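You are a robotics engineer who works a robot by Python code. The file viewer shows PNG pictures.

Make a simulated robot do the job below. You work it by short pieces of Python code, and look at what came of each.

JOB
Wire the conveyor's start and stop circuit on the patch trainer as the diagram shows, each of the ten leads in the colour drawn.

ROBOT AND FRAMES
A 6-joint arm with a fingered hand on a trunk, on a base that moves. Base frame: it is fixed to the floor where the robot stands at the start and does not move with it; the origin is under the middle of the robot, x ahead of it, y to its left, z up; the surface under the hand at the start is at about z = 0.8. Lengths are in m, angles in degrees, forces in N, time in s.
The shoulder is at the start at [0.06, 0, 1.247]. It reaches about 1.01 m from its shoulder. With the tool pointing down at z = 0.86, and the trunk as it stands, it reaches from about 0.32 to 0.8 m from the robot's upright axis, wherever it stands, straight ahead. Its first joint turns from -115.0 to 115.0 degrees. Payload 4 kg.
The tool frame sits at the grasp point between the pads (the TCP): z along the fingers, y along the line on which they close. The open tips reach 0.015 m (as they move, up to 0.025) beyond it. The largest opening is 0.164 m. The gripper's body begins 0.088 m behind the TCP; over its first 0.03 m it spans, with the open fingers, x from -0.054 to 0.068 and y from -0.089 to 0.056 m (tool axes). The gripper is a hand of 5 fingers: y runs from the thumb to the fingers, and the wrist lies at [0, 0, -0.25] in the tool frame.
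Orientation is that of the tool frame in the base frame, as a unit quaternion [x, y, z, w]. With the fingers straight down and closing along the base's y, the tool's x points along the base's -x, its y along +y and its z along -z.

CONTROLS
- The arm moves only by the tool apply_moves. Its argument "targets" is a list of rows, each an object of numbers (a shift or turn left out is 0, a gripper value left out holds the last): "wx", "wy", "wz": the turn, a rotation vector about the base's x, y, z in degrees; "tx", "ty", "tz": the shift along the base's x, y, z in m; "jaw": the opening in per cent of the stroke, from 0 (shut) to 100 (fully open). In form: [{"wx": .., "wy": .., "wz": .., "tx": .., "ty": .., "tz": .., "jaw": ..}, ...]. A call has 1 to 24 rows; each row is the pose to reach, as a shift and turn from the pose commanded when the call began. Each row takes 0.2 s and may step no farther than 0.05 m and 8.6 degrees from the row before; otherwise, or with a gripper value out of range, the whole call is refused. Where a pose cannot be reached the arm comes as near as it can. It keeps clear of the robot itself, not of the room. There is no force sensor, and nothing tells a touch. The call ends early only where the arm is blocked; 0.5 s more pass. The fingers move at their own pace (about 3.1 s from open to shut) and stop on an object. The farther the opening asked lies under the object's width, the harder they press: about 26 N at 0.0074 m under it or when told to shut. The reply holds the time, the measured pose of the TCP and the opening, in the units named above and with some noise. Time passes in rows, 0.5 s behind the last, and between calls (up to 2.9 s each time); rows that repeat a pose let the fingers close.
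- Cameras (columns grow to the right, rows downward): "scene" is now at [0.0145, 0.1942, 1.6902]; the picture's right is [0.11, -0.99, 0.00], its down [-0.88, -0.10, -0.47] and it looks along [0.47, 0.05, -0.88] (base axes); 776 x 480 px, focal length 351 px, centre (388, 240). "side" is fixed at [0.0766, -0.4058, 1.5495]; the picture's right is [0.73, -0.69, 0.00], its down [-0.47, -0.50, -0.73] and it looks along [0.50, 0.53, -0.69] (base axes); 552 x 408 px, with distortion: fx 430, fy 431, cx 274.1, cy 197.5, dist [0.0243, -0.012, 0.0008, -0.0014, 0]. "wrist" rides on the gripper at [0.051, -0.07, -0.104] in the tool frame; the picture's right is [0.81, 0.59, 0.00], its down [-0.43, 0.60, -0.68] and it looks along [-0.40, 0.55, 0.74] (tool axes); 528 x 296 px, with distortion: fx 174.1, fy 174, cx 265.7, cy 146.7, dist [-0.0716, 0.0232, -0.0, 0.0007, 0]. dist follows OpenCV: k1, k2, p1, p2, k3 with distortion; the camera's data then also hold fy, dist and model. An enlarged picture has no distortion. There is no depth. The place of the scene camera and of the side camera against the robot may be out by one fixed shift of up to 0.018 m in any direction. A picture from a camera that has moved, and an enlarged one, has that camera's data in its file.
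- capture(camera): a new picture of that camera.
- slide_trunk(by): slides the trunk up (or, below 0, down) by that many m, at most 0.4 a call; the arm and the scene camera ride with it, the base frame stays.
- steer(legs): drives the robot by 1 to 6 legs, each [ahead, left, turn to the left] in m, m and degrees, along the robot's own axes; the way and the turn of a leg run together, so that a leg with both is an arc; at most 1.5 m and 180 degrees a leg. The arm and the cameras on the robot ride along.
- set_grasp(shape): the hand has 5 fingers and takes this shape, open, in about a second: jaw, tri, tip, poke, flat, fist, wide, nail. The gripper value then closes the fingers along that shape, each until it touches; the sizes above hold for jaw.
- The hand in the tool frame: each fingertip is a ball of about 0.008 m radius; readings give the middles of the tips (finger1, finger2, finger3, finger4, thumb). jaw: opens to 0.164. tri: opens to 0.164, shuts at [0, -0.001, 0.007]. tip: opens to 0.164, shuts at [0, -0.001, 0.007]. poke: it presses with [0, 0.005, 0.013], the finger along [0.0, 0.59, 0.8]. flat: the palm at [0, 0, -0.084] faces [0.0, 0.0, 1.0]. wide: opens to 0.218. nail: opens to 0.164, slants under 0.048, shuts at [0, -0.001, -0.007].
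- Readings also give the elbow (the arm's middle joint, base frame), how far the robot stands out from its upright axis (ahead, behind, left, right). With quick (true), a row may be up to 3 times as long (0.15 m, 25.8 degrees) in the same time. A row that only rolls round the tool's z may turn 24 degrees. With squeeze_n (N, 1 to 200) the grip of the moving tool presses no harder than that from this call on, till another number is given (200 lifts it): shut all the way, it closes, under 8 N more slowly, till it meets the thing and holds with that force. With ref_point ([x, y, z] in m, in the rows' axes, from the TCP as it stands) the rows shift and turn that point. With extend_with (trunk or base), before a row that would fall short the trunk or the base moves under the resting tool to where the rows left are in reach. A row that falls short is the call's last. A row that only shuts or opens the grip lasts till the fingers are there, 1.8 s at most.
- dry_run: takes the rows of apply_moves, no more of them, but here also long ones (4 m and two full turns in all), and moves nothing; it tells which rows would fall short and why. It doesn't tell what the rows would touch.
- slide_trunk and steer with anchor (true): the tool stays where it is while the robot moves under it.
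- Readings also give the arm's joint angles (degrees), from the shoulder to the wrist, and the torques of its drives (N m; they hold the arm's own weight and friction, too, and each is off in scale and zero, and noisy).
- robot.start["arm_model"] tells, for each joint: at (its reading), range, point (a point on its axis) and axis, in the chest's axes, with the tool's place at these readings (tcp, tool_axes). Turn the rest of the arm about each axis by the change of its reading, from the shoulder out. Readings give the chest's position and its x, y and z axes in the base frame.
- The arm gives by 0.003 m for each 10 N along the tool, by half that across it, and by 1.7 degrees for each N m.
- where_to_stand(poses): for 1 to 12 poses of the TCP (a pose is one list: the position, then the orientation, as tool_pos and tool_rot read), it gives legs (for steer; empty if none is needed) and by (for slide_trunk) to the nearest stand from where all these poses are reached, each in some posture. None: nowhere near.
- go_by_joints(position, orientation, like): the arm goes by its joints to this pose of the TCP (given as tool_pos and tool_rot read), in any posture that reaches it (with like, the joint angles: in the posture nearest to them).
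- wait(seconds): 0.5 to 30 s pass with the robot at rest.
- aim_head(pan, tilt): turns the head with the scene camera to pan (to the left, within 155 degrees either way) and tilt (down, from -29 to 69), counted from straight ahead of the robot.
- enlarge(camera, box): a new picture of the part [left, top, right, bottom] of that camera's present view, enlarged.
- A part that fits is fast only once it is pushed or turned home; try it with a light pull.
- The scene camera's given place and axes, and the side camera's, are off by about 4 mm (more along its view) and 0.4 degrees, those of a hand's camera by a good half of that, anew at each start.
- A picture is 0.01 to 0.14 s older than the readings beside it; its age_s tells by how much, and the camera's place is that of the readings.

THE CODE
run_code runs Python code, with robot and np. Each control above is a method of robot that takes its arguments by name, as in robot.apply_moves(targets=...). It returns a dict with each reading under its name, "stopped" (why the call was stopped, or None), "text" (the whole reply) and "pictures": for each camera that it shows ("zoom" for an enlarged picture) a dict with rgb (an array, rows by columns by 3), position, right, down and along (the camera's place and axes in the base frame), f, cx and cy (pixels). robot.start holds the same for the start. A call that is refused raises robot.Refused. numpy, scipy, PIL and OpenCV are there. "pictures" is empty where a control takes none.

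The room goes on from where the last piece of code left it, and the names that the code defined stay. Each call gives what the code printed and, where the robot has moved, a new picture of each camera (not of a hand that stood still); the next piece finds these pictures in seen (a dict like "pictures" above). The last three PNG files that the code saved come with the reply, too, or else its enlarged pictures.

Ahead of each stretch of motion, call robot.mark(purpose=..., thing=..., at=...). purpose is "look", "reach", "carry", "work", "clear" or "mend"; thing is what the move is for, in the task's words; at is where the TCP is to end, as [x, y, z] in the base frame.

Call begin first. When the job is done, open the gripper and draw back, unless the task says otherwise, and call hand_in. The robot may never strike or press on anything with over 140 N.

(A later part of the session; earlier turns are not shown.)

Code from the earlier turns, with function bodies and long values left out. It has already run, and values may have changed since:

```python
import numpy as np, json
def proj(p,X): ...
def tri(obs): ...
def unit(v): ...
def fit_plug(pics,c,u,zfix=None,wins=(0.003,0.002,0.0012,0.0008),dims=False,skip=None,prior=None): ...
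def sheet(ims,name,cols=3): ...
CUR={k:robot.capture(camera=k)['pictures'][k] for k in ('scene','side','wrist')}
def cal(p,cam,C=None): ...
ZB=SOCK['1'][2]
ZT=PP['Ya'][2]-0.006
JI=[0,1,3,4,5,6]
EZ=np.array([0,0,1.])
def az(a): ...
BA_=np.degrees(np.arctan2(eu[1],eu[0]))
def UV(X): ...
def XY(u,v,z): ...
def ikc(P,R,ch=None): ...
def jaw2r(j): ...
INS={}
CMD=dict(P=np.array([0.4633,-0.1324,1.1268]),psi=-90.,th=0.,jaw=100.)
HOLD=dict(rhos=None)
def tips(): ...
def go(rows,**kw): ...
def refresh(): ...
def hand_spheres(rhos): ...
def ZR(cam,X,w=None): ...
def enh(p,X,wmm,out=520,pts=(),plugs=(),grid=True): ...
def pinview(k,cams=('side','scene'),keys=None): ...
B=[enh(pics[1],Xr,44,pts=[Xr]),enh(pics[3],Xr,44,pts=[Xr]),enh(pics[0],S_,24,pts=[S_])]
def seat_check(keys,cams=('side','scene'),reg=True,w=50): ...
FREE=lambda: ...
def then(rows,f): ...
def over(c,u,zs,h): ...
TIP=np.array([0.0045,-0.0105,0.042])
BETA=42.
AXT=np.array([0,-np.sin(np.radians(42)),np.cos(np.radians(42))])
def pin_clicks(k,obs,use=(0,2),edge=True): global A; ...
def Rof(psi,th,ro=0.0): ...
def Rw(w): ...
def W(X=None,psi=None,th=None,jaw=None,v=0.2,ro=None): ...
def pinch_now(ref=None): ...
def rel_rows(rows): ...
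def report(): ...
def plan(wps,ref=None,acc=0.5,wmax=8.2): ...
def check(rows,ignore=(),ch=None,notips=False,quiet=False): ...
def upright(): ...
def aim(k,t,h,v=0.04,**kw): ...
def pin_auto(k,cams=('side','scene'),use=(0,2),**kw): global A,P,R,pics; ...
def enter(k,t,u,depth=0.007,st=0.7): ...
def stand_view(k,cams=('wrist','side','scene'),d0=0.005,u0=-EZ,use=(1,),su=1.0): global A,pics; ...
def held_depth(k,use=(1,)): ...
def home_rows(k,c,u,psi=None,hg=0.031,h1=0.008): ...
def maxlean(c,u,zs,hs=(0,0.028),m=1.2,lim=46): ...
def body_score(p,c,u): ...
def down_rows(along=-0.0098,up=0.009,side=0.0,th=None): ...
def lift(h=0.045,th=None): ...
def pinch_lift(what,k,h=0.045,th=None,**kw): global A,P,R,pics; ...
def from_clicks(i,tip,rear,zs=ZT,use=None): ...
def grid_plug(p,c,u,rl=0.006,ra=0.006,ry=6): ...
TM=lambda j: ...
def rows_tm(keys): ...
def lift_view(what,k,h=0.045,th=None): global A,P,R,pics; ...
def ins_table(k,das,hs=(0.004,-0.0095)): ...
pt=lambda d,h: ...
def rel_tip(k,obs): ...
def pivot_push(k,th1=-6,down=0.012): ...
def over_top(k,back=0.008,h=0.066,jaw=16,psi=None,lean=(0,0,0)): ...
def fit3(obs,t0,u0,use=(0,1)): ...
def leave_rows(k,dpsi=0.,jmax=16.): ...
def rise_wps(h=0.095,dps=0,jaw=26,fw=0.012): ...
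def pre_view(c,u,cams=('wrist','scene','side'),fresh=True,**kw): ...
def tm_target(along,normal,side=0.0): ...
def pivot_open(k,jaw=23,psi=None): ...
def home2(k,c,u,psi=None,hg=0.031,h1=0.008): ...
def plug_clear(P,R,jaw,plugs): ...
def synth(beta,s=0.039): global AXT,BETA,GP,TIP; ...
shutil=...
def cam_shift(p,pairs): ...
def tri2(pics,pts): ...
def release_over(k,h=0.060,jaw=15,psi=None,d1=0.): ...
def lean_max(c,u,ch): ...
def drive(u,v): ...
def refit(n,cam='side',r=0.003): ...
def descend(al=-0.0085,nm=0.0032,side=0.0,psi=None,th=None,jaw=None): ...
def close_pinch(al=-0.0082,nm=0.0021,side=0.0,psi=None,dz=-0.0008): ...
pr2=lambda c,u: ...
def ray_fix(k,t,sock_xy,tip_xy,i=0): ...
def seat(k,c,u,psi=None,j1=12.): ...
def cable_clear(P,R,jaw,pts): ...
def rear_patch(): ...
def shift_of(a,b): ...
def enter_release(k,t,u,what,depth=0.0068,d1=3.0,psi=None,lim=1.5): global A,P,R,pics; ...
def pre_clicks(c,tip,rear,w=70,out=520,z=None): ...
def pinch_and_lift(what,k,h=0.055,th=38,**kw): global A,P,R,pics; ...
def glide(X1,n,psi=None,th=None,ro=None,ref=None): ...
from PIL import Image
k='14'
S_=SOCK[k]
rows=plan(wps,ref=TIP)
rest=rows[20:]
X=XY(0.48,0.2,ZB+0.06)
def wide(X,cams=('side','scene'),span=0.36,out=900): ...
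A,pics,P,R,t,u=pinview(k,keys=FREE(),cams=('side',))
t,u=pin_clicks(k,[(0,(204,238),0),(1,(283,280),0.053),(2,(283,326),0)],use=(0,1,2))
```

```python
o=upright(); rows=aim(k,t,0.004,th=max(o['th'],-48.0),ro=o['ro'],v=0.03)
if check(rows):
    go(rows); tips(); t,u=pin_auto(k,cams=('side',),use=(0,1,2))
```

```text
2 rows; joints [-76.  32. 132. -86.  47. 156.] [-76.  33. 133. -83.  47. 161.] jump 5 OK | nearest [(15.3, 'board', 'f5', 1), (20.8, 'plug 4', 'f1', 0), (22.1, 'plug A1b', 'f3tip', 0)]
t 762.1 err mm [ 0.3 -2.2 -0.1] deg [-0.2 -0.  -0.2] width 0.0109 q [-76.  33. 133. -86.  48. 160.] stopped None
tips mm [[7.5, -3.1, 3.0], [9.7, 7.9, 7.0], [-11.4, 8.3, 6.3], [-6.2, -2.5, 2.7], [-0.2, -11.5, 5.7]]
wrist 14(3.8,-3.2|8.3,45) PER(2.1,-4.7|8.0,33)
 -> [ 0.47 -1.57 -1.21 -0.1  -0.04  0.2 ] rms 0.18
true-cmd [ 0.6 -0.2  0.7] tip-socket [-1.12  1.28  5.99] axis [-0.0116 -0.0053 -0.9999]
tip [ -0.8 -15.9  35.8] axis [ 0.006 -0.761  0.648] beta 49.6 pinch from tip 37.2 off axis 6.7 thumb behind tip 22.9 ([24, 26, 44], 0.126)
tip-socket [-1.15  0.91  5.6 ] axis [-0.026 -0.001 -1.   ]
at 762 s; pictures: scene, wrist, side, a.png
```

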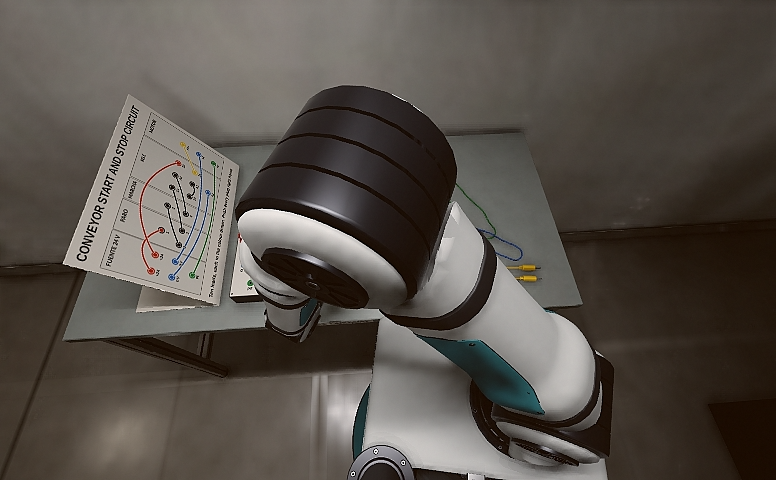

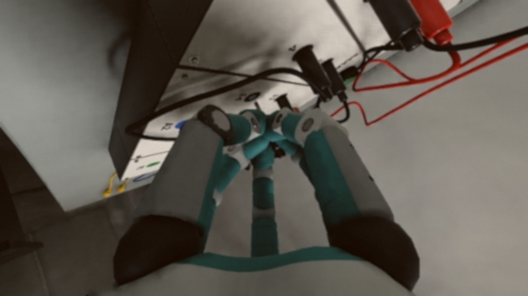

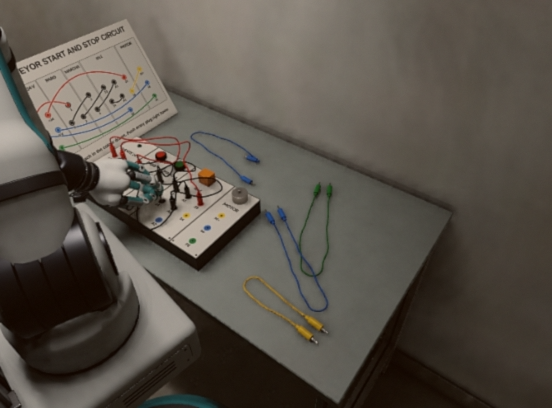

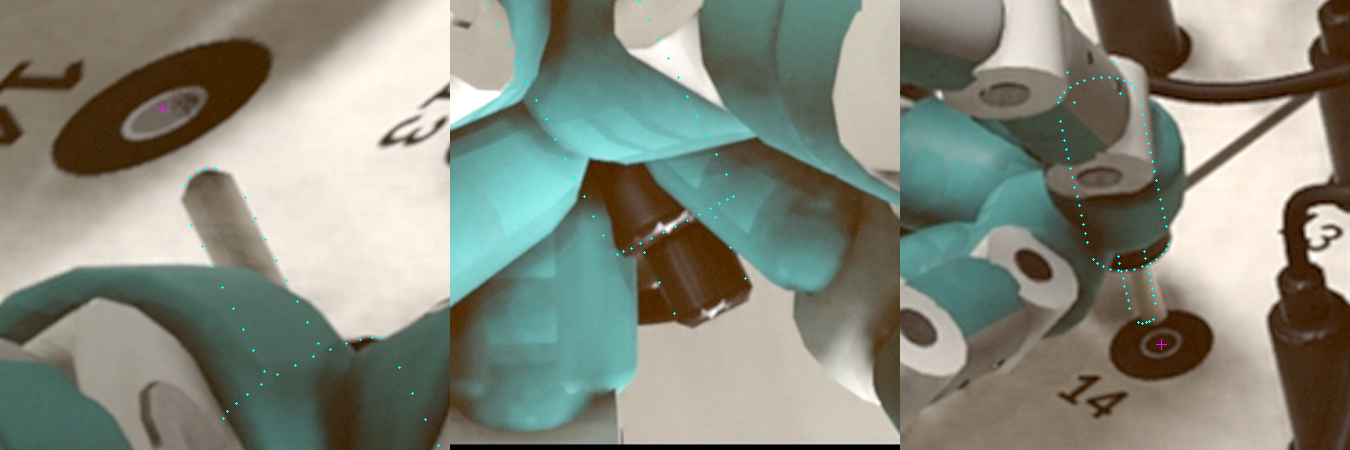

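```python
A[2]=enh(pics[2],S_+EZ*0.006,26,out=600); A[0]=enh(pics[0],S_+EZ*0.004,26,out=600); sheet([A[0][0],A[2][0]],'a.png')
```

```text
at 762 s; pictures: a.png
```

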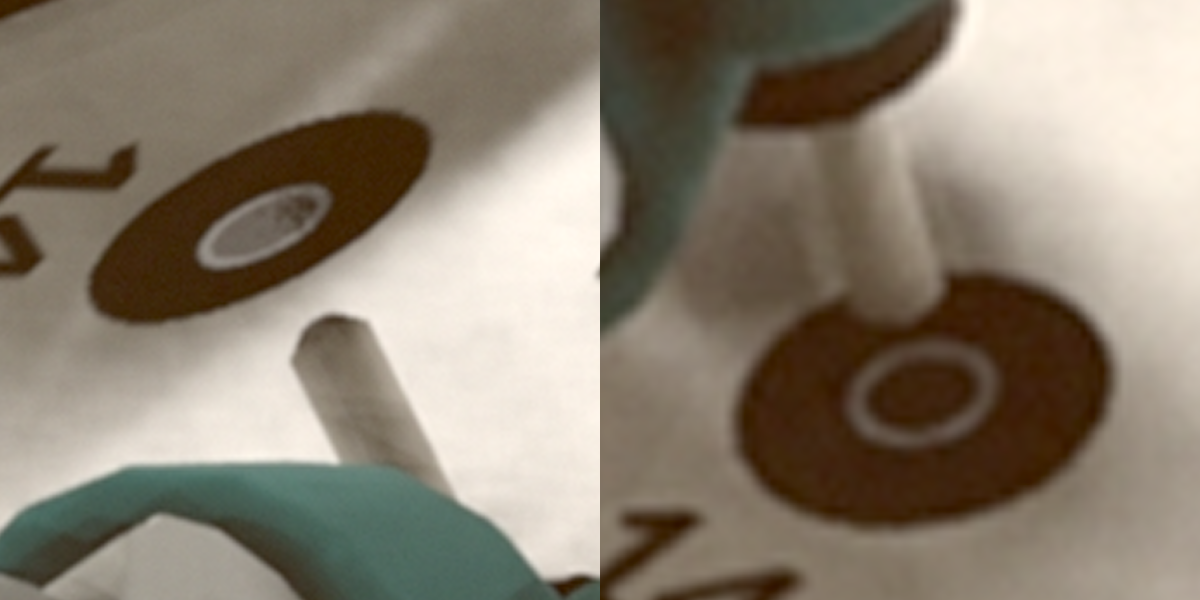

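```python
t2=rel_tip(k,[(0,(264,226),(323,321)),(2,(322,394),(299,310))])
t3=0.65*t2+0.35*t; print(np.round((t3-S_)*1e3,2))
c,u=enter_release(k,t3,u,'black plug',psi=BA_+180-15-360)
```

```text
tip-socket [0.12 0.4  4.88] [-0.13 -0.05  0.01 -0.14]
[-0.32  0.58  5.13]
5 rows; joints [-76.  33. 132. -88.  47. 161.] [-76.  35. 133. -87.  47. 163.] jump 1 OK | nearest [(3.4, 'board', 'f5', 4), (19.0, 'plug 4', 'f1', 4), (19.7, 'plug A1b', 'f3tip', 4)]
t 763.4 err mm [ 0.8 -1.3  0.7] deg [-0.1 -0.1 -0.3] width 0.011 q [-76.  35. 132. -87.  48. 162.] stopped None
plug shift in the fingers (mm) [0.3 0.5] 0.94
wrist 
 -> [0. 0. 0. 0. 0. 0.] rms None
true-cmd [ 0.4 -2.7  3.6] tip-socket [-1.66 -2.15 -3.49] axis [-0.0245  0.0011 -0.9997]
11 rows; joints [-76.  20. 121. -87.  27.  54.] [-49.  35. 133.   0.  46. 162.] jump 19 OK | nearest [(2.9, 'board', 'f5', 0), (20.1, 'plug 4', 'f1', 0), (20.5, 'plug A1b', 'f3tip', 0)]
t 766.1 err mm [ 2.6 -2.4 -0.9] deg [-0.5 -0.3 -0.3] width 0.0233 q [-50.  23. 121.  -1.  36.  55.] stopped None
tips mm [[18.9, -6.1, 7.1], [11.9, 16.2, 7.4], [-11.9, 16.0, 6.9], [-19.2, -6.3, 6.4], [0.1, -20.2, 7.3]]
depth 7.7 axis [ 0.011  0.064 -0.998] [27, 43] 0.13
at 766 s; pictures: scene, wrist, side, b.png, a.png
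```

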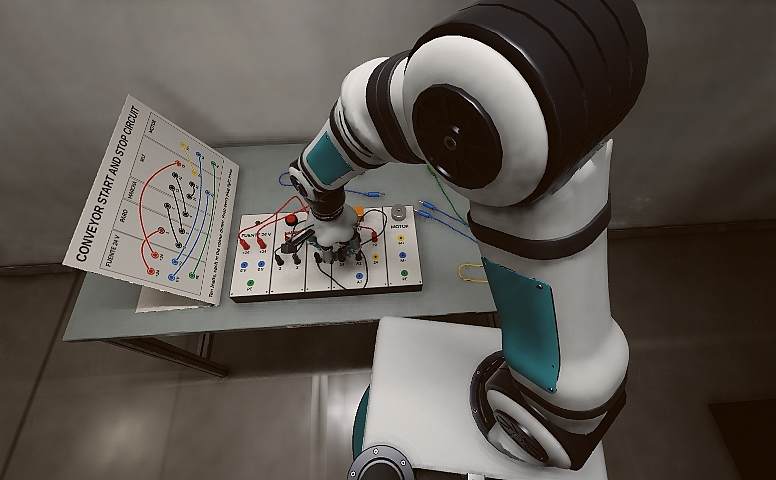

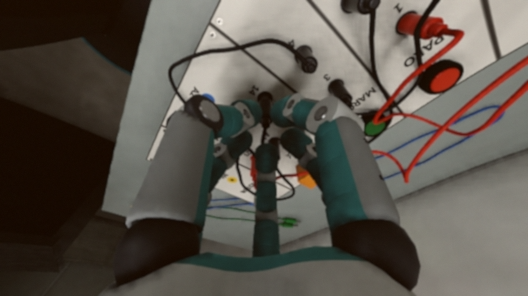

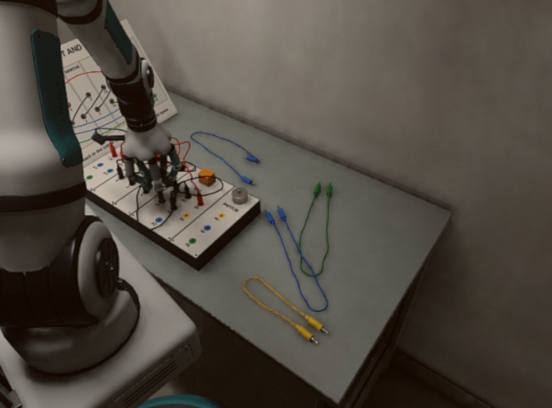

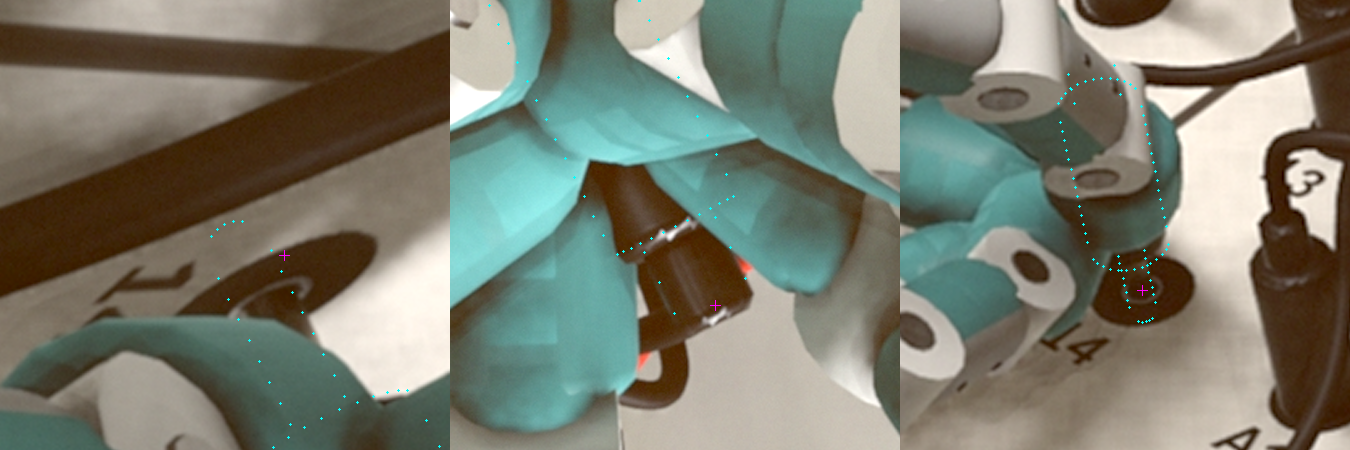

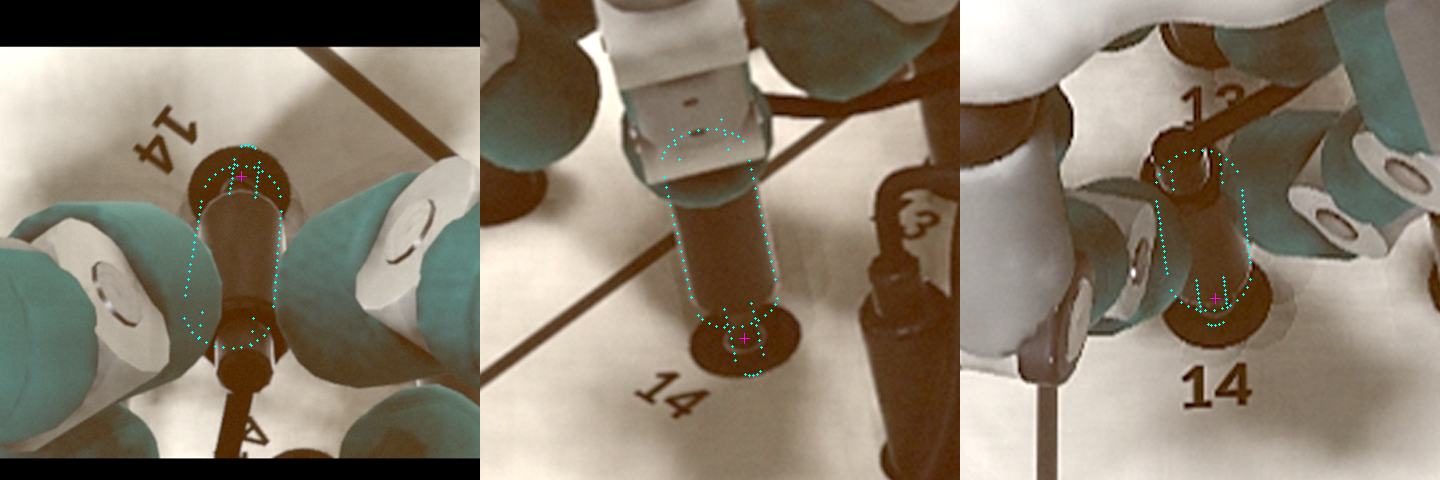

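```python
top=tri([(pics[0],A[0][1]((244,371))),(pics[2],A[2][1]((221,152)))])
print(top)
```

```text
(array([0.3786, 0.3086, 0.8919]), [np.float64(0.0011393984562628246), np.float64(0.0011393984562626696)])
at 766 s; pictures: none, as the robot has not moved
```

```python
tp=top[0]; print(np.round(UV(tp-S_)*1e3,1)); u0=unit(S_-EZ*0.002-tp); c0=tp+u0*0.0225
def prr(c,u):
    x=c+u*((S_[2]-0.002-c[2])/u[2]); return np.concatenate([(x-S_)[:2]*1e3*0.5,(c-u*0.0225-tp)*1e3*0.15])
c,u,info=fit_plug(pics,c0,u0,wins=(0.0012,0.0008),prior=prr); print('depth',round((S_[2]-(c+u*0.0305)[2])*1e3,1),u,info['n'],info['med'])
A=[enh(p,S_+EZ*0.02,70,out=480,plugs=[(c,u)],pts=[S_]) for p in pics]; sheet([a[0] for a in A],'a.png')
```

```text
[ 0.7 -0.8 49.4]
depth 3.7 [-0.0147 -0.0069 -0.9999] [24, 37, 41] 0.151
at 766 s; pictures: a.png
```

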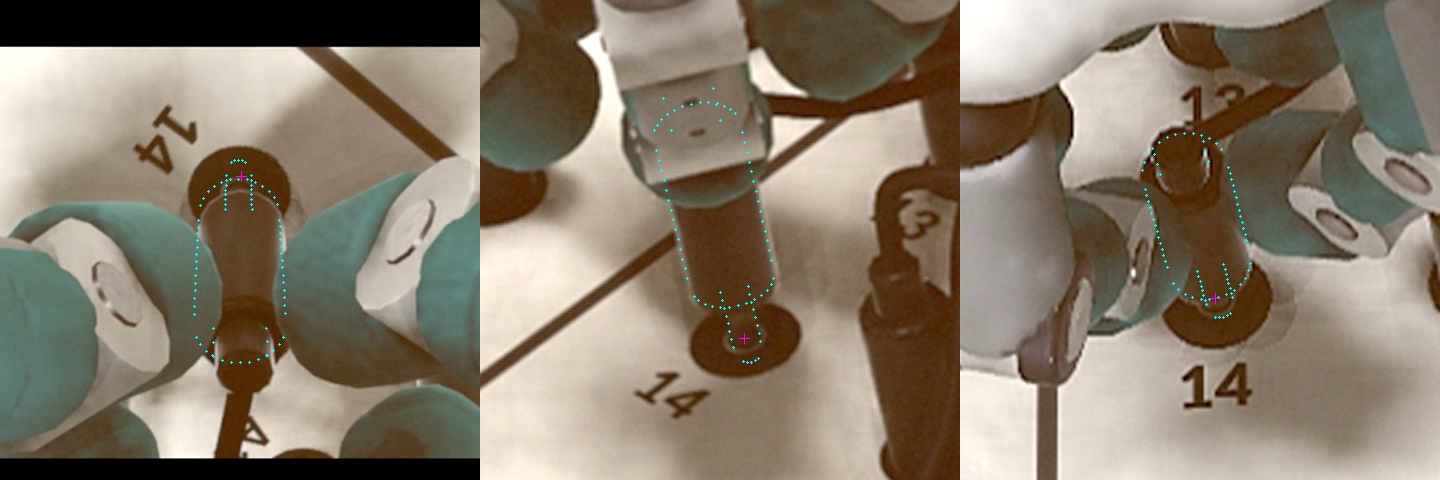

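```python
r_=seat(k,c,u,psi=CMD['psi'],j1=12.)
```

```text
14 rows; joints [-50.  24. 121.   0.  29.  54.] [-50.  30. 121.   0.  34.  54.] jump 1 OK | nearest [(-1.3, 'board', 'f1tip', 13), (1.8, 'plug 4', 'f1', 13), (8.6, 'plug 13', 'f2', 13)]
t 769.8 err mm [ 1.3 -2.  11.1] deg [-0.4 -0.6 -0.3] width 0.0089 q [-50.  29. 121.  -1.  30.  56.] stopped None
tips mm [[9.0, -2.1, 4.8], [5.6, 9.2, 6.1], [-7.4, 9.9, 6.2], [-11.4, -4.7, 6.0], [0.1, -10.0, 6.1]]
tips over socket [[0.6, 8.7, 22.9], [10.6, 2.5, 21.8], [7.9, -10.3, 21.8], [-7.3, -10.3, 21.8], [-9.3, 2.2, 21.6]]
at 770 s; pictures: scene, wrist, side, a.png
```

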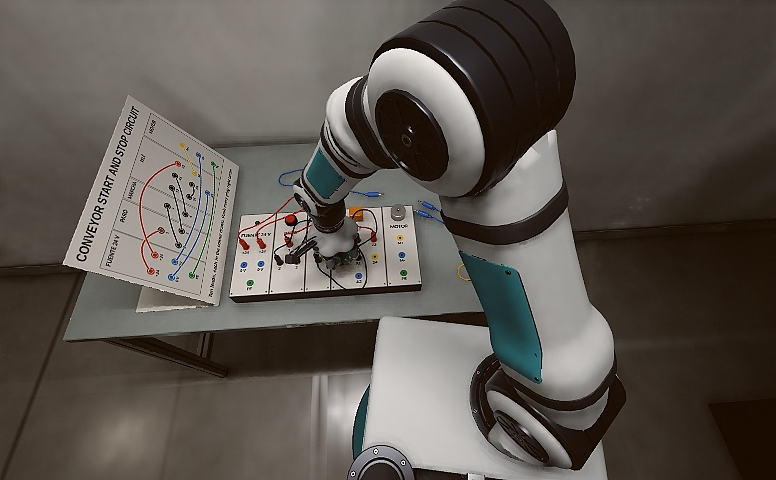

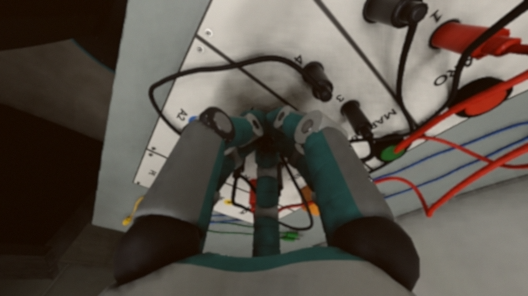

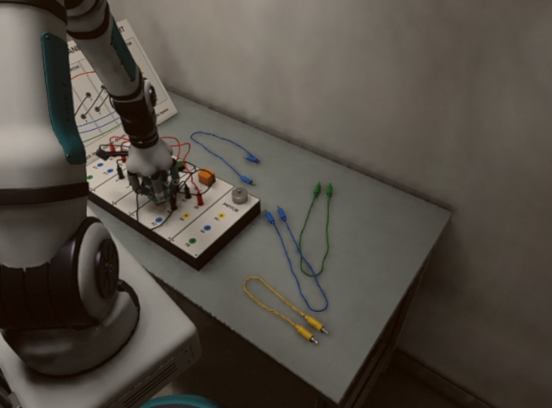

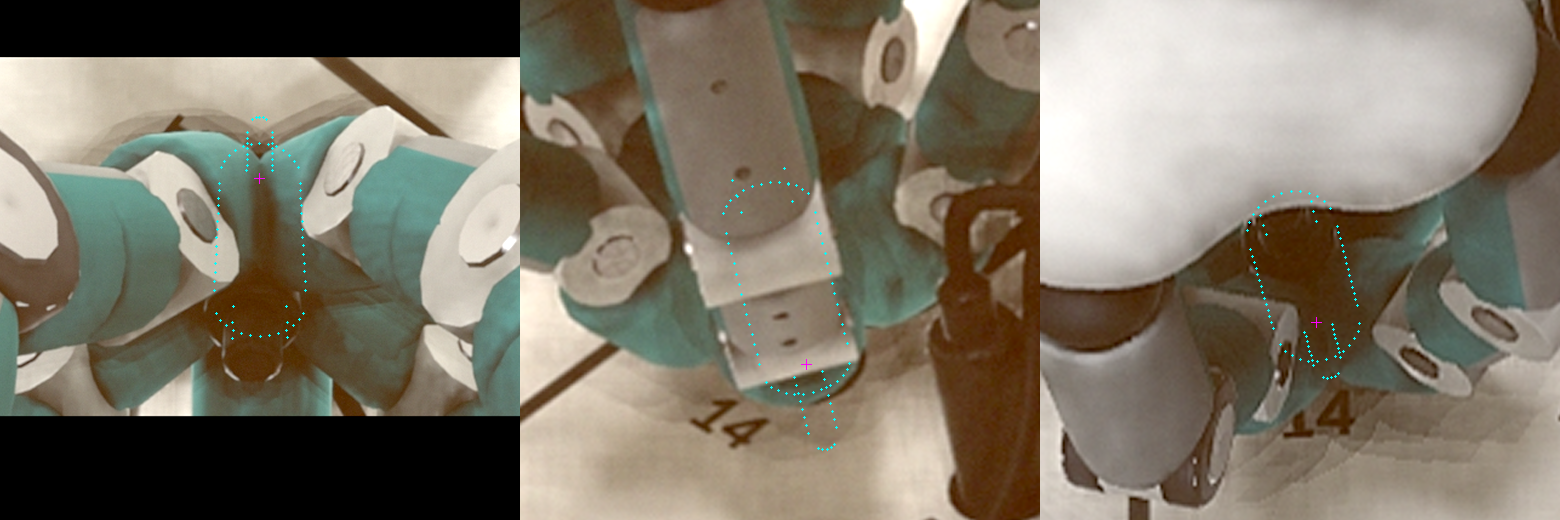

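```python
A,hw,hd,hs=r_
ring_=lambda h,r:[S_+EZ*h+r*az(a) for a in range(0,360,30)]
def encirc(p,X,w,pts,g=0.5,out=600):
    im,f=enh(p,X,w,out=out)[:2]
    return im,f
import cv2
def showring(p,X,w,pts,out=600,g=0.55):
    im,f=enh(p,X,w,out=out)[:2]; im=(255*(np.array(im)/255.)**g).astype(np.uint8).copy()
    o0=np.array(f((0,0))); o1=np.array(f((out,out)))
    for x in pts:
        q=(proj(p,x)[0]-o0)/(o1-o0)*out; cv2.circle(im,(int(round(q[0])),int(round(q[1]))),1,(0,255,255),-1)
    return im,f
pts=ring_(0.037,0.0035)+ring_(0.029,0.006)
B=[showring(p,S_+EZ*0.03,36,pts) for p in (hw,hs)]; sheet([b[0] for b in B],'a.png')
```

```text
Traceback (most recent call last):
  File "code297", line 14, in <module>
    B=[showring(p,S_+EZ*0.03,36,pts) for p in (hw,hs)]; sheet([b[0] for b in B],'a.png')
                                                        ~~~~~^^^^^^^^^^^^^^^^^^^^^^^^^^^
  File "code9", line 96, in sheet
    w=max(i.width for i in ims);h=max(i.height for i in ims); rows=(len(ims)+cols-1)//cols
  File "code9", line 96, in <genexpr>
    w=max(i.width for i in ims);h=max(i.height for i in ims); rows=(len(ims)+cols-1)//cols
          ^^^^^^^
AttributeError: 'numpy.ndarray' object has no attribute 'width'
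at 770 s; pictures: none, as the robot has not moved
```

```python
sheet([Image.fromarray(b[0]) for b in B],'a.png')
```

```text
at 770 s; pictures: a.png
```

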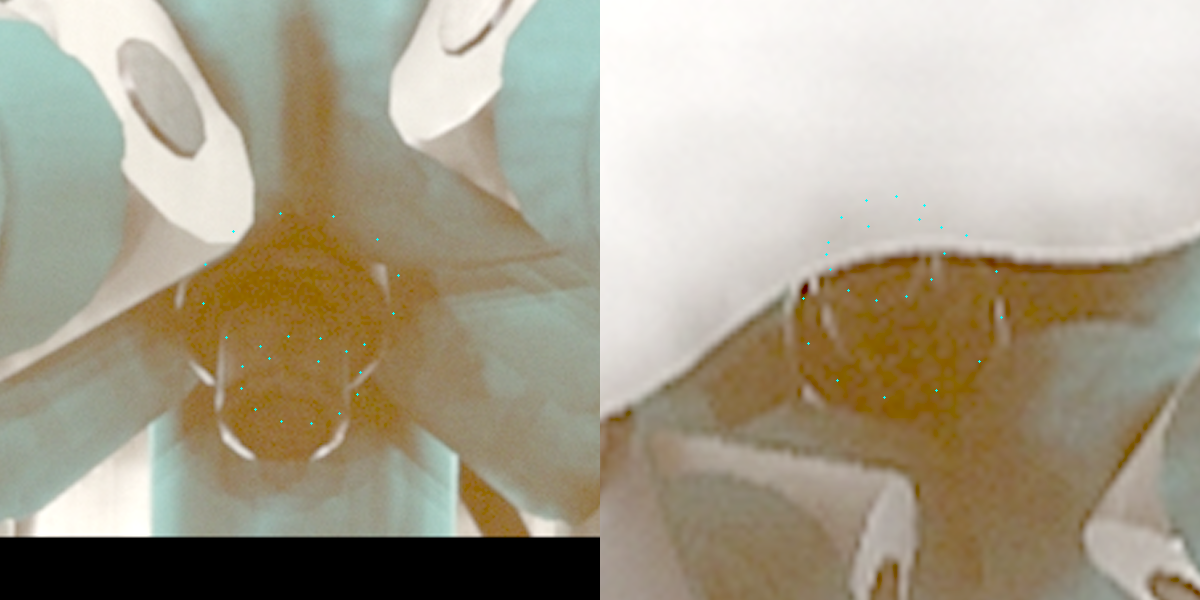

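```python
INS['14']=1
cYa,uYa=refit('Ya'); cYb,uYb=refit('Yb')
X=(cYa+cYb)/2
sheet([enh(ZR('side',X),X,110,out=600,plugs=[(cYa,uYa),(cYb,uYb)])[0]],'a.png')
for nm_,(c_,u_),oth in (('Ya',(cYa,uYa),(cYb,uYb)),('Yb',(cYb,uYb),(cYa,uYa))):
    ps_=np.degrees(np.arctan2(u_[1],u_[0]))
    for j in (23,21):
        R_=Rof(ps_,45); Pm=c_-u_*0.0085+EZ*0.003-R_@TM(j)
        print(nm_,round(ps_,1),j,plug_clear(Pm,R_,j,{'own':(c_,u_),'other':oth}),np.round(ikc(Pm,R_)[JI]))
ins_table('M+',(60,70,80,90,100,110),hs=(0.004,-0.007))
```

```text
Ya [ 0.3891 -0.2184  0.8035] -95.8 5.0
Yb [ 0.3621 -0.2145  0.8035] -97.0 5.0
Ya -85.5 23 [('own', 1.1, 'f3tip'), ('other', -4.8, 'f2')] [-10.  40. 136. -81.  45.  -5.]
Ya -85.5 21 [('own', 0.1, 'f2tip'), ('other', -4.1, 'f2')] [-10.  41. 136. -81.  45.  -5.]
Yb -86.7 23 [('own', 1.1, 'f2tip'), ('other', -4.5, 'f3')] [-10.  40. 139. -82.  45.  -1.]
Yb -86.7 21 [('own', 0.1, 'f2tip'), ('other', -3.9, 'f3')] [-11.  40. 139. -82.  45.  -1.]
Traceback (most recent call last):
  File "code299", line 10, in <module>
    ins_table('M+',(60,70,80,90,100,110),hs=(0.004,-0.007))
    ~~~~~~~~~^^^^^^^^^^^^^^^^^^^^^^^^^^^^^^^^^^^^^^^^^^^^^^
  File "code165", line 10, in ins_table
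    R_=Rof(BA_+180+da,o['th'],o['ro']); cl=clearance(SOCK[k]+EZ*hs[1]-R_@TIP,R_,HOLD['rhos'],ignore=('table',))[:3]
                                           ~~~~~~~~~^^^^^^^^^^^^^^^^^^^^^^^^^^^^^^^^^^^^^^^^^^^^^^^^^^^^^^^^^^^
  File "code16", line 39, in clearance
    S,nm=hand_spheres(rhos); X=P+S[:,:3]@R.T; out=[]
         ~~~~~~~~~~~~^^^^^^
  File "code30", line 18, in hand_spheres
    return hand_spheres_T(np.array([az(a)*r_+EZ*0.0063 for a,r_ in zip(FANG,rhos)]))
                                                                   ~~~^^^^^^^^^^^
TypeError: 'NoneType' object is not iterable
at 770 s; pictures: a.png
```

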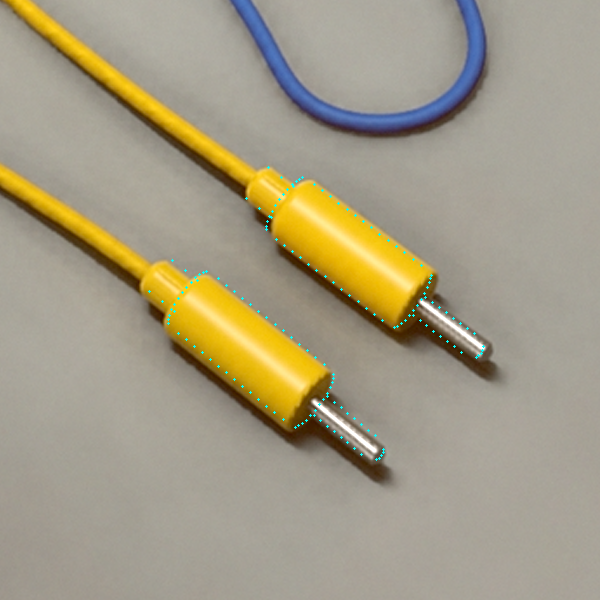

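```python
for nm_,(c_,u_),oth in (('Ya',(cYa,uYa),(cYb,uYb)),('Yb',(cYb,uYb),(cYa,uYa))):
    ps_=np.degrees(np.arctan2(u_[1],u_[0]))
    for th in (38,42,45):
        line=[]
        for dp in (-20,-10,0,10,20):
            R_=Rof(ps_+dp,th); j=22; Pm=c_-u_*0.0085+EZ*0.003-R_@TM(j); pc=plug_clear(Pm,R_,j,{'own':(c_,u_),'other':oth}); line.append((dp,pc[0][1],pc[1][1],pc[1][2]))
        print(nm_,th,line)
c_,u_=cYb,uYb; ps_=np.degrees(np.arctan2(u_[1],u_[0])); R_=Rof(ps_,44); Pm=c_-u_*0.0085+EZ*0.003-R_@TM(22); Sp,nm=hand_spheres([jaw2r(22)]*5); X=Pm+Sp[:,:3]@R_.T-c_; Lf=np.cross(EZ,u_)
for x,s,n in zip(X,Sp,nm):
    if n.startswith('f3') and x[2]<0.03: print(n,np.round([x@u_*1e3,x@Lf*1e3,x[2]*1e3+6,s[3]*1e3],1))
print('neighbour',np.round([(cYa-c_)@u_*1e3,(cYa-c_)@Lf*1e3],1))
```

```text
Ya 38 [(-20, -0.3, -2.0, 'f2tip'), (-10, 0.4, -2.6, 'f2tip'), (0, 0.6, -4.0, 'f2'), (10, 0.4, -4.7, 'f2'), (20, -0.3, -5.3, 'f2')]
Ya 42 [(-20, -0.3, -2.0, 'f2tip'), (-10, 0.4, -2.6, 'f2tip'), (0, 0.6, -4.3, 'f2'), (10, 0.4, -5.0, 'f2'), (20, -0.3, -6.2, 'f2')]
Ya 45 [(-20, -0.3, -2.0, 'f2tip'), (-10, 0.4, -2.6, 'f2tip'), (0, 0.6, -4.4, 'f2'), (10, 0.4, -5.2, 'f2'), (20, -0.3, -6.9, 'f2')]
Yb 38 [(-20, -0.3, -5.3, 'f3'), (-10, 0.4, -4.7, 'f3'), (0, 0.6, -3.9, 'f3'), (10, 0.4, -2.7, 'f3tip'), (20, -0.3, -2.0, 'f3tip')]
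Yb 42 [(-20, -0.3, -6.2, 'f3'), (-10, 0.4, -5.0, 'f3'), (0, 0.6, -4.1, 'f3'), (10, 0.4, -2.7, 'f3tip'), (20, -0.3, -2.0, 'f3tip')]
Yb 45 [(-20, -0.3, -6.8, 'f3'), (-10, 0.4, -5.2, 'f3'), (0, 0.6, -4.2, 'f3'), (10, 0.4, -2.7, 'f3tip'), (20, -0.3, -2.0, 'f3tip')]
f3tip [-8.5 15.3  9.   9. ]
f3 [-15.3  17.6  11.6   9.3]
f3 [-22.2  19.8  14.2   9.7]
f3 [-29.   22.1  16.8  10. ]
f3 [-29.   22.1  16.8  10. ]
f3 [-39.   26.3  18.8  10.7]
f3 [-49.   30.5  20.9  11.3]
f3 [-58.9  34.6  23.   12. ]
f3 [-58.9  34.6  23.   12.5]
f3 [-65.1  32.7  33.1  12.4]
neighbour [ 0.6 27.3]
at 770 s; pictures: none, as the robot has not moved
```

```python
TYP=np.array([[7.5,-3.1,3.0],[10.7,7.9,6.0],[-11.4,8.3,6.0],[-6.2,-2.5,2.7],[-0.2,-11.5,5.7]])*1e-3
def table2(k,das,extra=()):
    global TIP,AXT,BETA
    sv=(TIP,AXT,BETA,HOLD['rhos'],dict(INS)); TIP=np.array([0,-0.018,0.034]); BETA=47.5; AXT=np.array([0,-np.sin(np.radians(BETA)),np.cos(np.radians(BETA))]); HOLD['rhos']=TYP
    for e in extra: INS[e]=1
    print('==',k,'with',extra)
    try: ins_table(k,das,hs=(0.004,-0.007))
    finally:
        TIP,AXT,BETA,HOLD['rhos']=sv[:4]; INS.clear(); INS.update(sv[4])
table2('M+',(90,100,110,120,130))
table2('24',(70,80,90,100,110,120),('M+',))
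table2('24',(70,80,90,100,110,120))
table2('M+',(90,100,110,120,130),('24',))
table2('M-',(70,80,90,100,110,120),('24','M+'))
table2('M-',(70,80,90,100,110,120))
table2('24',(70,80,90,100,110,120),('M-',))
```

```text
== M+ with ()
90 [(7.9, 'board', 'f5tip'), (25.2, 'motor', 'f4'), (53.9, 'plug 23', 'f3tip')] 14.6 [[127, 67, 52, -158], [130, 57, 38, -140], [129, 33, 30, -108], [125, 0, 32, -69]]
100 [(7.9, 'board', 'f5tip'), (16.8, 'motor', 'f4'), (51.9, 'plug 23', 'f3tip')] 12.8 [[121, 57, 57, -156], [126, 49, 43, -141], [127, 30, 33, -115], [126, 0, 32, -79]]
110 [(7.9, 'board', 'f5tip'), (8.5, 'motor', 'f4'), (49.9, 'plug 23', 'f3tip')] 12.4 [[115, 49, 61, -155], [121, 42, 47, -143], [125, 27, 36, -122], [126, 0, 31, -89]]
120 [(2.3, 'motor', 'f4'), (7.9, 'board', 'f5tip'), (47.9, 'plug 23', 'f3tip')] 13.4 [[109, 42, 66, -155], [117, 36, 51, -146], [123, 24, 39, -129], [127, 0, 31, -99]]
130 [(0.4, 'motor', 'f4'), (7.7, 'board', 'f5'), (45.8, 'plug 23', 'f3tip')] 15.3 [[104, 36, 70, -157], [114, 31, 55, -149], [122, 21, 41, -136], [128, 0, 31, -109]]
== 24 with ('M+',)
70 [(6.6, 'board', 'f5'), (8.2, 'plug M+', 'f4'), (22.6, 'plug 23', 'f3')] 1.0 [[146, 109, 46, -174], [144, 95, 26, -147], [137, 39, 18, -83], [127, 0, 31, -39]]
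80 [(0.7, 'plug M+', 'f4'), (6.6, 'board', 'f5'), (20.9, 'plug 23', 'f3')] 5.6 [[141, 93, 47, -169], [140, 81, 29, -144], [135, 38, 22, -93], [127, 0, 31, -48]]
90 [(1.1, 'plug M+', 'f4'), (6.6, 'board', 'f5'), (19.2, 'plug 23', 'f3')] 5.9 [[135, 79, 49, -164], [137, 69, 33, -142], [134, 37, 25, -101], [128, 0, 31, -58]]
100 [(6.6, 'board', 'f5'), (7.0, 'plug M+', 'f4'), (16.8, 'plug 23', 'f4')] 2.7 [[130, 68, 52, -161], [133, 59, 37, -142], [132, 34, 28, -109], [128, 0, 31, -68]]
110 [(3.7, 'plug M+', 'f5'), (6.6, 'board', 'f5'), (9.9, 'plug 23', 'f4')] 0.9 [[124, 58, 56, -158], [129, 50, 42, -143], [130, 31, 31, -116], [129, 0, 30, -78]]
120 [(-10.2, 'plug M+', 'f5'), (2.9, 'plug 23', 'f4'), (6.6, 'board', 'f5')] -1.8 [[118, 50, 60, -157], [125, 43, 46, -145], [128, 28, 34, -123], [129, 0, 30, -88]]
== 24 with ()
70 [(6.6, 'board', 'f5'), (22.6, 'plug 23', 'f3'), (25.9, 'plug A1b', 'f2tip')] 1.0 [[146, 109, 46, -174], [144, 95, 26, -147], [137, 39, 18, -83], [127, 0, 31, -39]]
80 [(6.6, 'board', 'f5'), (20.9, 'plug 23', 'f3'), (27.8, 'plug A1b', 'f2tip')] 5.6 [[141, 93, 47, -169], [140, 81, 29, -144], [135, 38, 22, -93], [127, 0, 31, -48]]
90 [(6.6, 'board', 'f5'), (19.2, 'plug 23', 'f3'), (29.4, 'plug A1b', 'f3tip')] 5.9 [[135, 79, 49, -164], [137, 69, 33, -142], [134, 37, 25, -101], [128, 0, 31, -58]]
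100 [(6.6, 'board', 'f5'), (16.8, 'plug 23', 'f4'), (27.6, 'plug A1b', 'f3tip')] 2.7 [[130, 68, 52, -161], [133, 59, 37, -142], [132, 34, 28, -109], [128, 0, 31, -68]]
110 [(6.6, 'board', 'f5'), (9.9, 'plug 23', 'f4'), (25.6, 'plug A1b', 'f3tip')] 0.9 [[124, 58, 56, -158], [129, 50, 42, -143], [130, 31, 31, -116], [129, 0, 30, -78]]
120 [(2.9, 'plug 23', 'f4'), (6.6, 'board', 'f5'), (23.6, 'plug A1b', 'f3tip')] -1.8 [[118, 50, 60, -157], [125, 43, 46, -145], [128, 28, 34, -123], [129, 0, 30, -88]]
== M+ with ('24',)
90 [(7.9, 'board', 'f5tip'), (25.2, 'motor', 'f4'), (53.9, 'plug 23', 'f3tip')] 14.6 [[127, 67, 52, -158], [130, 57, 38, -140], [129, 33, 30, -108], [125, 0, 32, -69]]
100 [(7.9, 'board', 'f5tip'), (16.8, 'motor', 'f4'), (51.9, 'plug 23', 'f3tip')] 12.8 [[121, 57, 57, -156], [126, 49, 43, -141], [127, 30, 33, -115], [126, 0, 32, -79]]
110 [(7.9, 'board', 'f5tip'), (8.5, 'motor', 'f4'), (49.9, 'plug 23', 'f3tip')] 12.4 [[115, 49, 61, -155], [121, 42, 47, -143], [125, 27, 36, -122], [126, 0, 31, -89]]
120 [(2.3, 'motor', 'f4'), (7.9, 'board', 'f5tip'), (47.9, 'plug 23', 'f3tip')] 13.4 [[109, 42, 66, -155], [117, 36, 51, -146], [123, 24, 39, -129], [127, 0, 31, -99]]
130 [(0.4, 'motor', 'f4'), (7.7, 'board', 'f5'), (45.8, 'plug 23', 'f3tip')] 15.3 [[104, 36, 70, -157], [114, 31, 55, -149], [122, 21, 41, -136], [128, 0, 31, -109]]
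== M- with ('24', 'M+')
70 [(7.9, 'board', 'f5tip'), (22.6, 'plug M+', 'f3'), (50.3, 'plug 24', 'f2tip')] 14.0 [[145, 95, 47, -173], [145, 85, 29, -149], [140, 42, 20, -96], [132, 0, 29, -47]]
80 [(7.9, 'board', 'f5tip'), (20.9, 'plug M+', 'f3'), (52.2, 'plug 24', 'f2tip')] 10.7 [[140, 81, 48, -168], [142, 72, 33, -147], [139, 39, 23, -104], [133, 0, 29, -57]]
90 [(7.9, 'board', 'f5tip'), (19.2, 'plug M+', 'f3'), (53.9, 'plug 24', 'f3tip')] 5.9 [[134, 69, 51, -164], [138, 61, 36, -146], [137, 36, 26, -111], [133, 0, 29, -66]]
100 [(7.9, 'board', 'f5tip'), (16.8, 'plug M+', 'f4'), (46.8, 'motor', 'f4')] 2.7 [[129, 59, 54, -161], [134, 53, 40, -146], [135, 33, 30, -118], [134, 0, 28, -76]]
110 [(7.9, 'board', 'f5tip'), (9.9, 'plug M+', 'f4'), (36.7, 'motor', 'f4')] 1.9 [[123, 50, 58, -160], [130, 45, 44, -147], [134, 30, 32, -124], [134, 0, 28, -86]]
120 [(2.9, 'plug M+', 'f4'), (7.9, 'board', 'f5tip'), (28.4, 'motor', 'f4')] 3.8 [[118, 43, 62, -159], [126, 38, 48, -149], [132, 27, 35, -131], [135, 0, 28, -96]]
== M- with ()
70 [(7.9, 'board', 'f5tip'), (65.8, 'plug 23', 'f3tip'), (75.7, 'motor', 'f3')] 30.8 [[145, 95, 47, -173], [145, 85, 29, -149], [140, 42, 20, -96], [132, 0, 29, -47]]
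80 [(7.9, 'board', 'f5tip'), (63.7, 'plug 23', 'f3tip'), (69.1, 'motor', 'f4')] 27.0 [[140, 81, 48, -168], [142, 72, 33, -147], [139, 39, 23, -104], [133, 0, 29, -57]]
90 [(7.9, 'board', 'f5tip'), (57.8, 'motor', 'f4'), (61.7, 'plug 23', 'f3tip')] 25.6 [[134, 69, 51, -164], [138, 61, 36, -146], [137, 36, 26, -111], [133, 0, 29, -66]]
100 [(7.9, 'board', 'f5tip'), (46.8, 'motor', 'f4'), (59.7, 'plug 23', 'f3tip')] 27.0 [[129, 59, 54, -161], [134, 53, 40, -146], [135, 33, 30, -118], [134, 0, 28, -76]]
110 [(7.9, 'board', 'f5tip'), (36.7, 'motor', 'f4'), (57.5, 'plug 23', 'f3')] 30.7 [[123, 50, 58, -160], [130, 45, 44, -147], [134, 30, 32, -124], [134, 0, 28, -86]]
120 [(7.9, 'board', 'f5tip'), (28.4, 'motor', 'f4'), (55.3, 'plug 23', 'f3')] 36.4 [[118, 43, 62, -159], [126, 38, 48, -149], [132, 27, 35, -131], [135, 0, 28, -96]]
== 24 with ('M-',)
70 [(4.7, 'plug M-', 'f5'), (6.6, 'board', 'f5'), (22.6, 'plug 23', 'f3')] 1.0 [[146, 109, 46, -174], [144, 95, 26, -147], [137, 39, 18, -83], [127, 0, 31, -39]]
80 [(-5.9, 'plug M-', 'f5'), (6.6, 'board', 'f5'), (20.9, 'plug 23', 'f3')] 5.6 [[141, 93, 47, -169], [140, 81, 29, -144], [135, 38, 22, -93], [127, 0, 31, -48]]
90 [(-13.8, 'plug M-', 'f5'), (6.6, 'board', 'f5'), (19.2, 'plug 23', 'f3')] 5.9 [[135, 79, 49, -164], [137, 69, 33, -142], [134, 37, 25, -101], [128, 0, 31, -58]]
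100 [(-5.6, 'plug M-', 'f5'), (6.6, 'board', 'f5'), (16.8, 'plug 23', 'f4')] 2.7 [[130, 68, 52, -161], [133, 59, 37, -142], [132, 34, 28, -109], [128, 0, 31, -68]]
110 [(5.1, 'plug M-', 'f5'), (6.6, 'board', 'f5'), (9.9, 'plug 23', 'f4')] 0.9 [[124, 58, 56, -158], [129, 50, 42, -143], [130, 31, 31, -116], [129, 0, 30, -78]]
120 [(-0.6, 'plug M-', 'f1'), (2.9, 'plug 23', 'f4'), (6.6, 'board', 'f5')] -1.8 [[118, 50, 60, -157], [125, 43, 46, -145], [128, 28, 34, -123], [129, 0, 30, -88]]
at 770 s; pictures: none, as the robot has not moved
```

```python
robot.mark(purpose='work',thing='black plug into socket 14',at=[float(x) for x in CMD['P']-EZ*0.002])
go([dict(CMD,P=CMD['P']-EZ*0.002)])
del INS['14']
c,u=cYa,uYa; ps=np.degrees(np.arctan2(u[1],u[0]))-12
r1=leave_rows('14',0,16)
rows=then(r1,lambda:plan(rise_wps(h=0.10,jaw=21,fw=0)+[W(XY(0.41,0.04,ZB+0.105),psi=-140,th=18,v=0.2),W(XY(0.392,-0.17,ZT+0.08),psi=ps,th=42,v=0.2),W(over(c,u,ZT,0.028),psi=ps,th=44,v=0.1)]))
print(check(rows))
```

```text
t 770.2 err mm [ 1.3 -1.9 12.9] deg [-0.3 -0.7 -0.5] width 0.009 q [-50.  29. 121.  -1.  30.  56.] stopped None
25 rows; joints [-50.  13. 121. -65.  29. -27.] [ -8.  37. 135.   4.  57.  54.] jump 13 OK | nearest [(1.1, 'plug 4', 'f1', 3), (2.4, 'board', 'f1tip', 0), (9.3, 'plug 13', 'f2', 2)]
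True
at 770 s; pictures: scene, wrist, side
```

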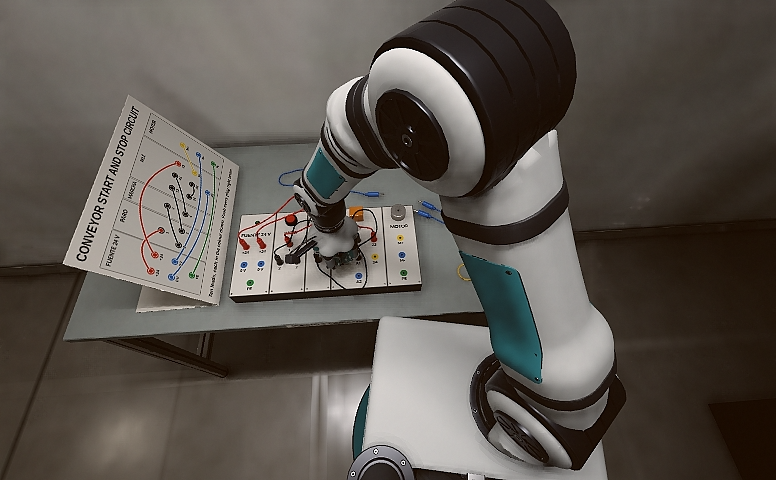

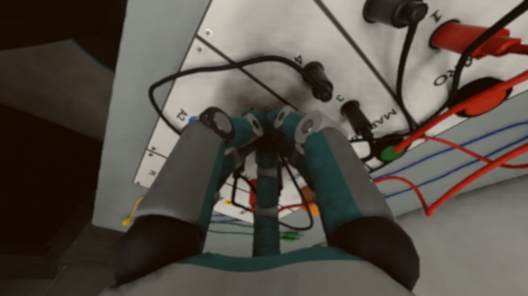

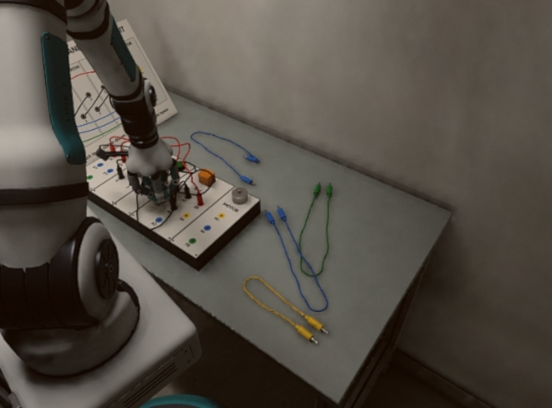

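```python
r1=leave_rows('14',0,15)
rows=then(r1,lambda:plan(rise_wps(h=0.10,jaw=21,fw=0)+[W(XY(0.41,0.04,ZB+0.105),psi=-140,th=18,v=0.2),W(XY(0.392,-0.17,ZT+0.08),psi=ps,th=42,v=0.2),W(over(c,u,ZT,0.028),psi=ps,th=44,v=0.1)]))
if check(rows):
    robot.mark(purpose='clear',thing='black plug in socket 14',at=[float(x) for x in rows[8]['P']]); go(rows[:9]); INS['14']=1
    robot.mark(purpose='reach',thing='yellow plug',at=[float(x) for x in rows[-1]['P']]); go(rows[9:])
    seat_check(['14','4','A1b','13']); shutil.copy('a.png','b.png')
    c2,u2=pre_view(c,u,fresh=False,ry=4)
```

```text
25 rows; joints [-50.  13. 121. -65.  29. -27.] [ -8.  37. 135.   4.  57.  54.] jump 13 OK | nearest [(1.4, 'plug 4', 'f1', 3), (2.4, 'board', 'f1tip', 0), (9.3, 'plug 13', 'f2', 2)]
t 772.9 err mm [ 0.4 -3.5 -1.3] deg [-0.1 -0.1 -0.1] width 0.0352 q [-48.  16. 123.   2.  41.  47.] stopped None
t 776.6 err mm [ 1.6 -2.9  0.1] deg [ 0.1  0.1 -0.4] width 0.0352 q [ -8.  36. 133. -65.  48. -15.] stopped None
true-cmd [ 3.6 -0.3  1. ] plug moved [ 4.6 -0.6  0. ] -1.5 score 4.36 | tips along/left/normal [[-9.9, -16.2, 29.5], [-3.5, 13.6, 30.0]] heights [35.5 36. ]
at 777 s; pictures: scene, wrist, side, b.png, a.png
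```

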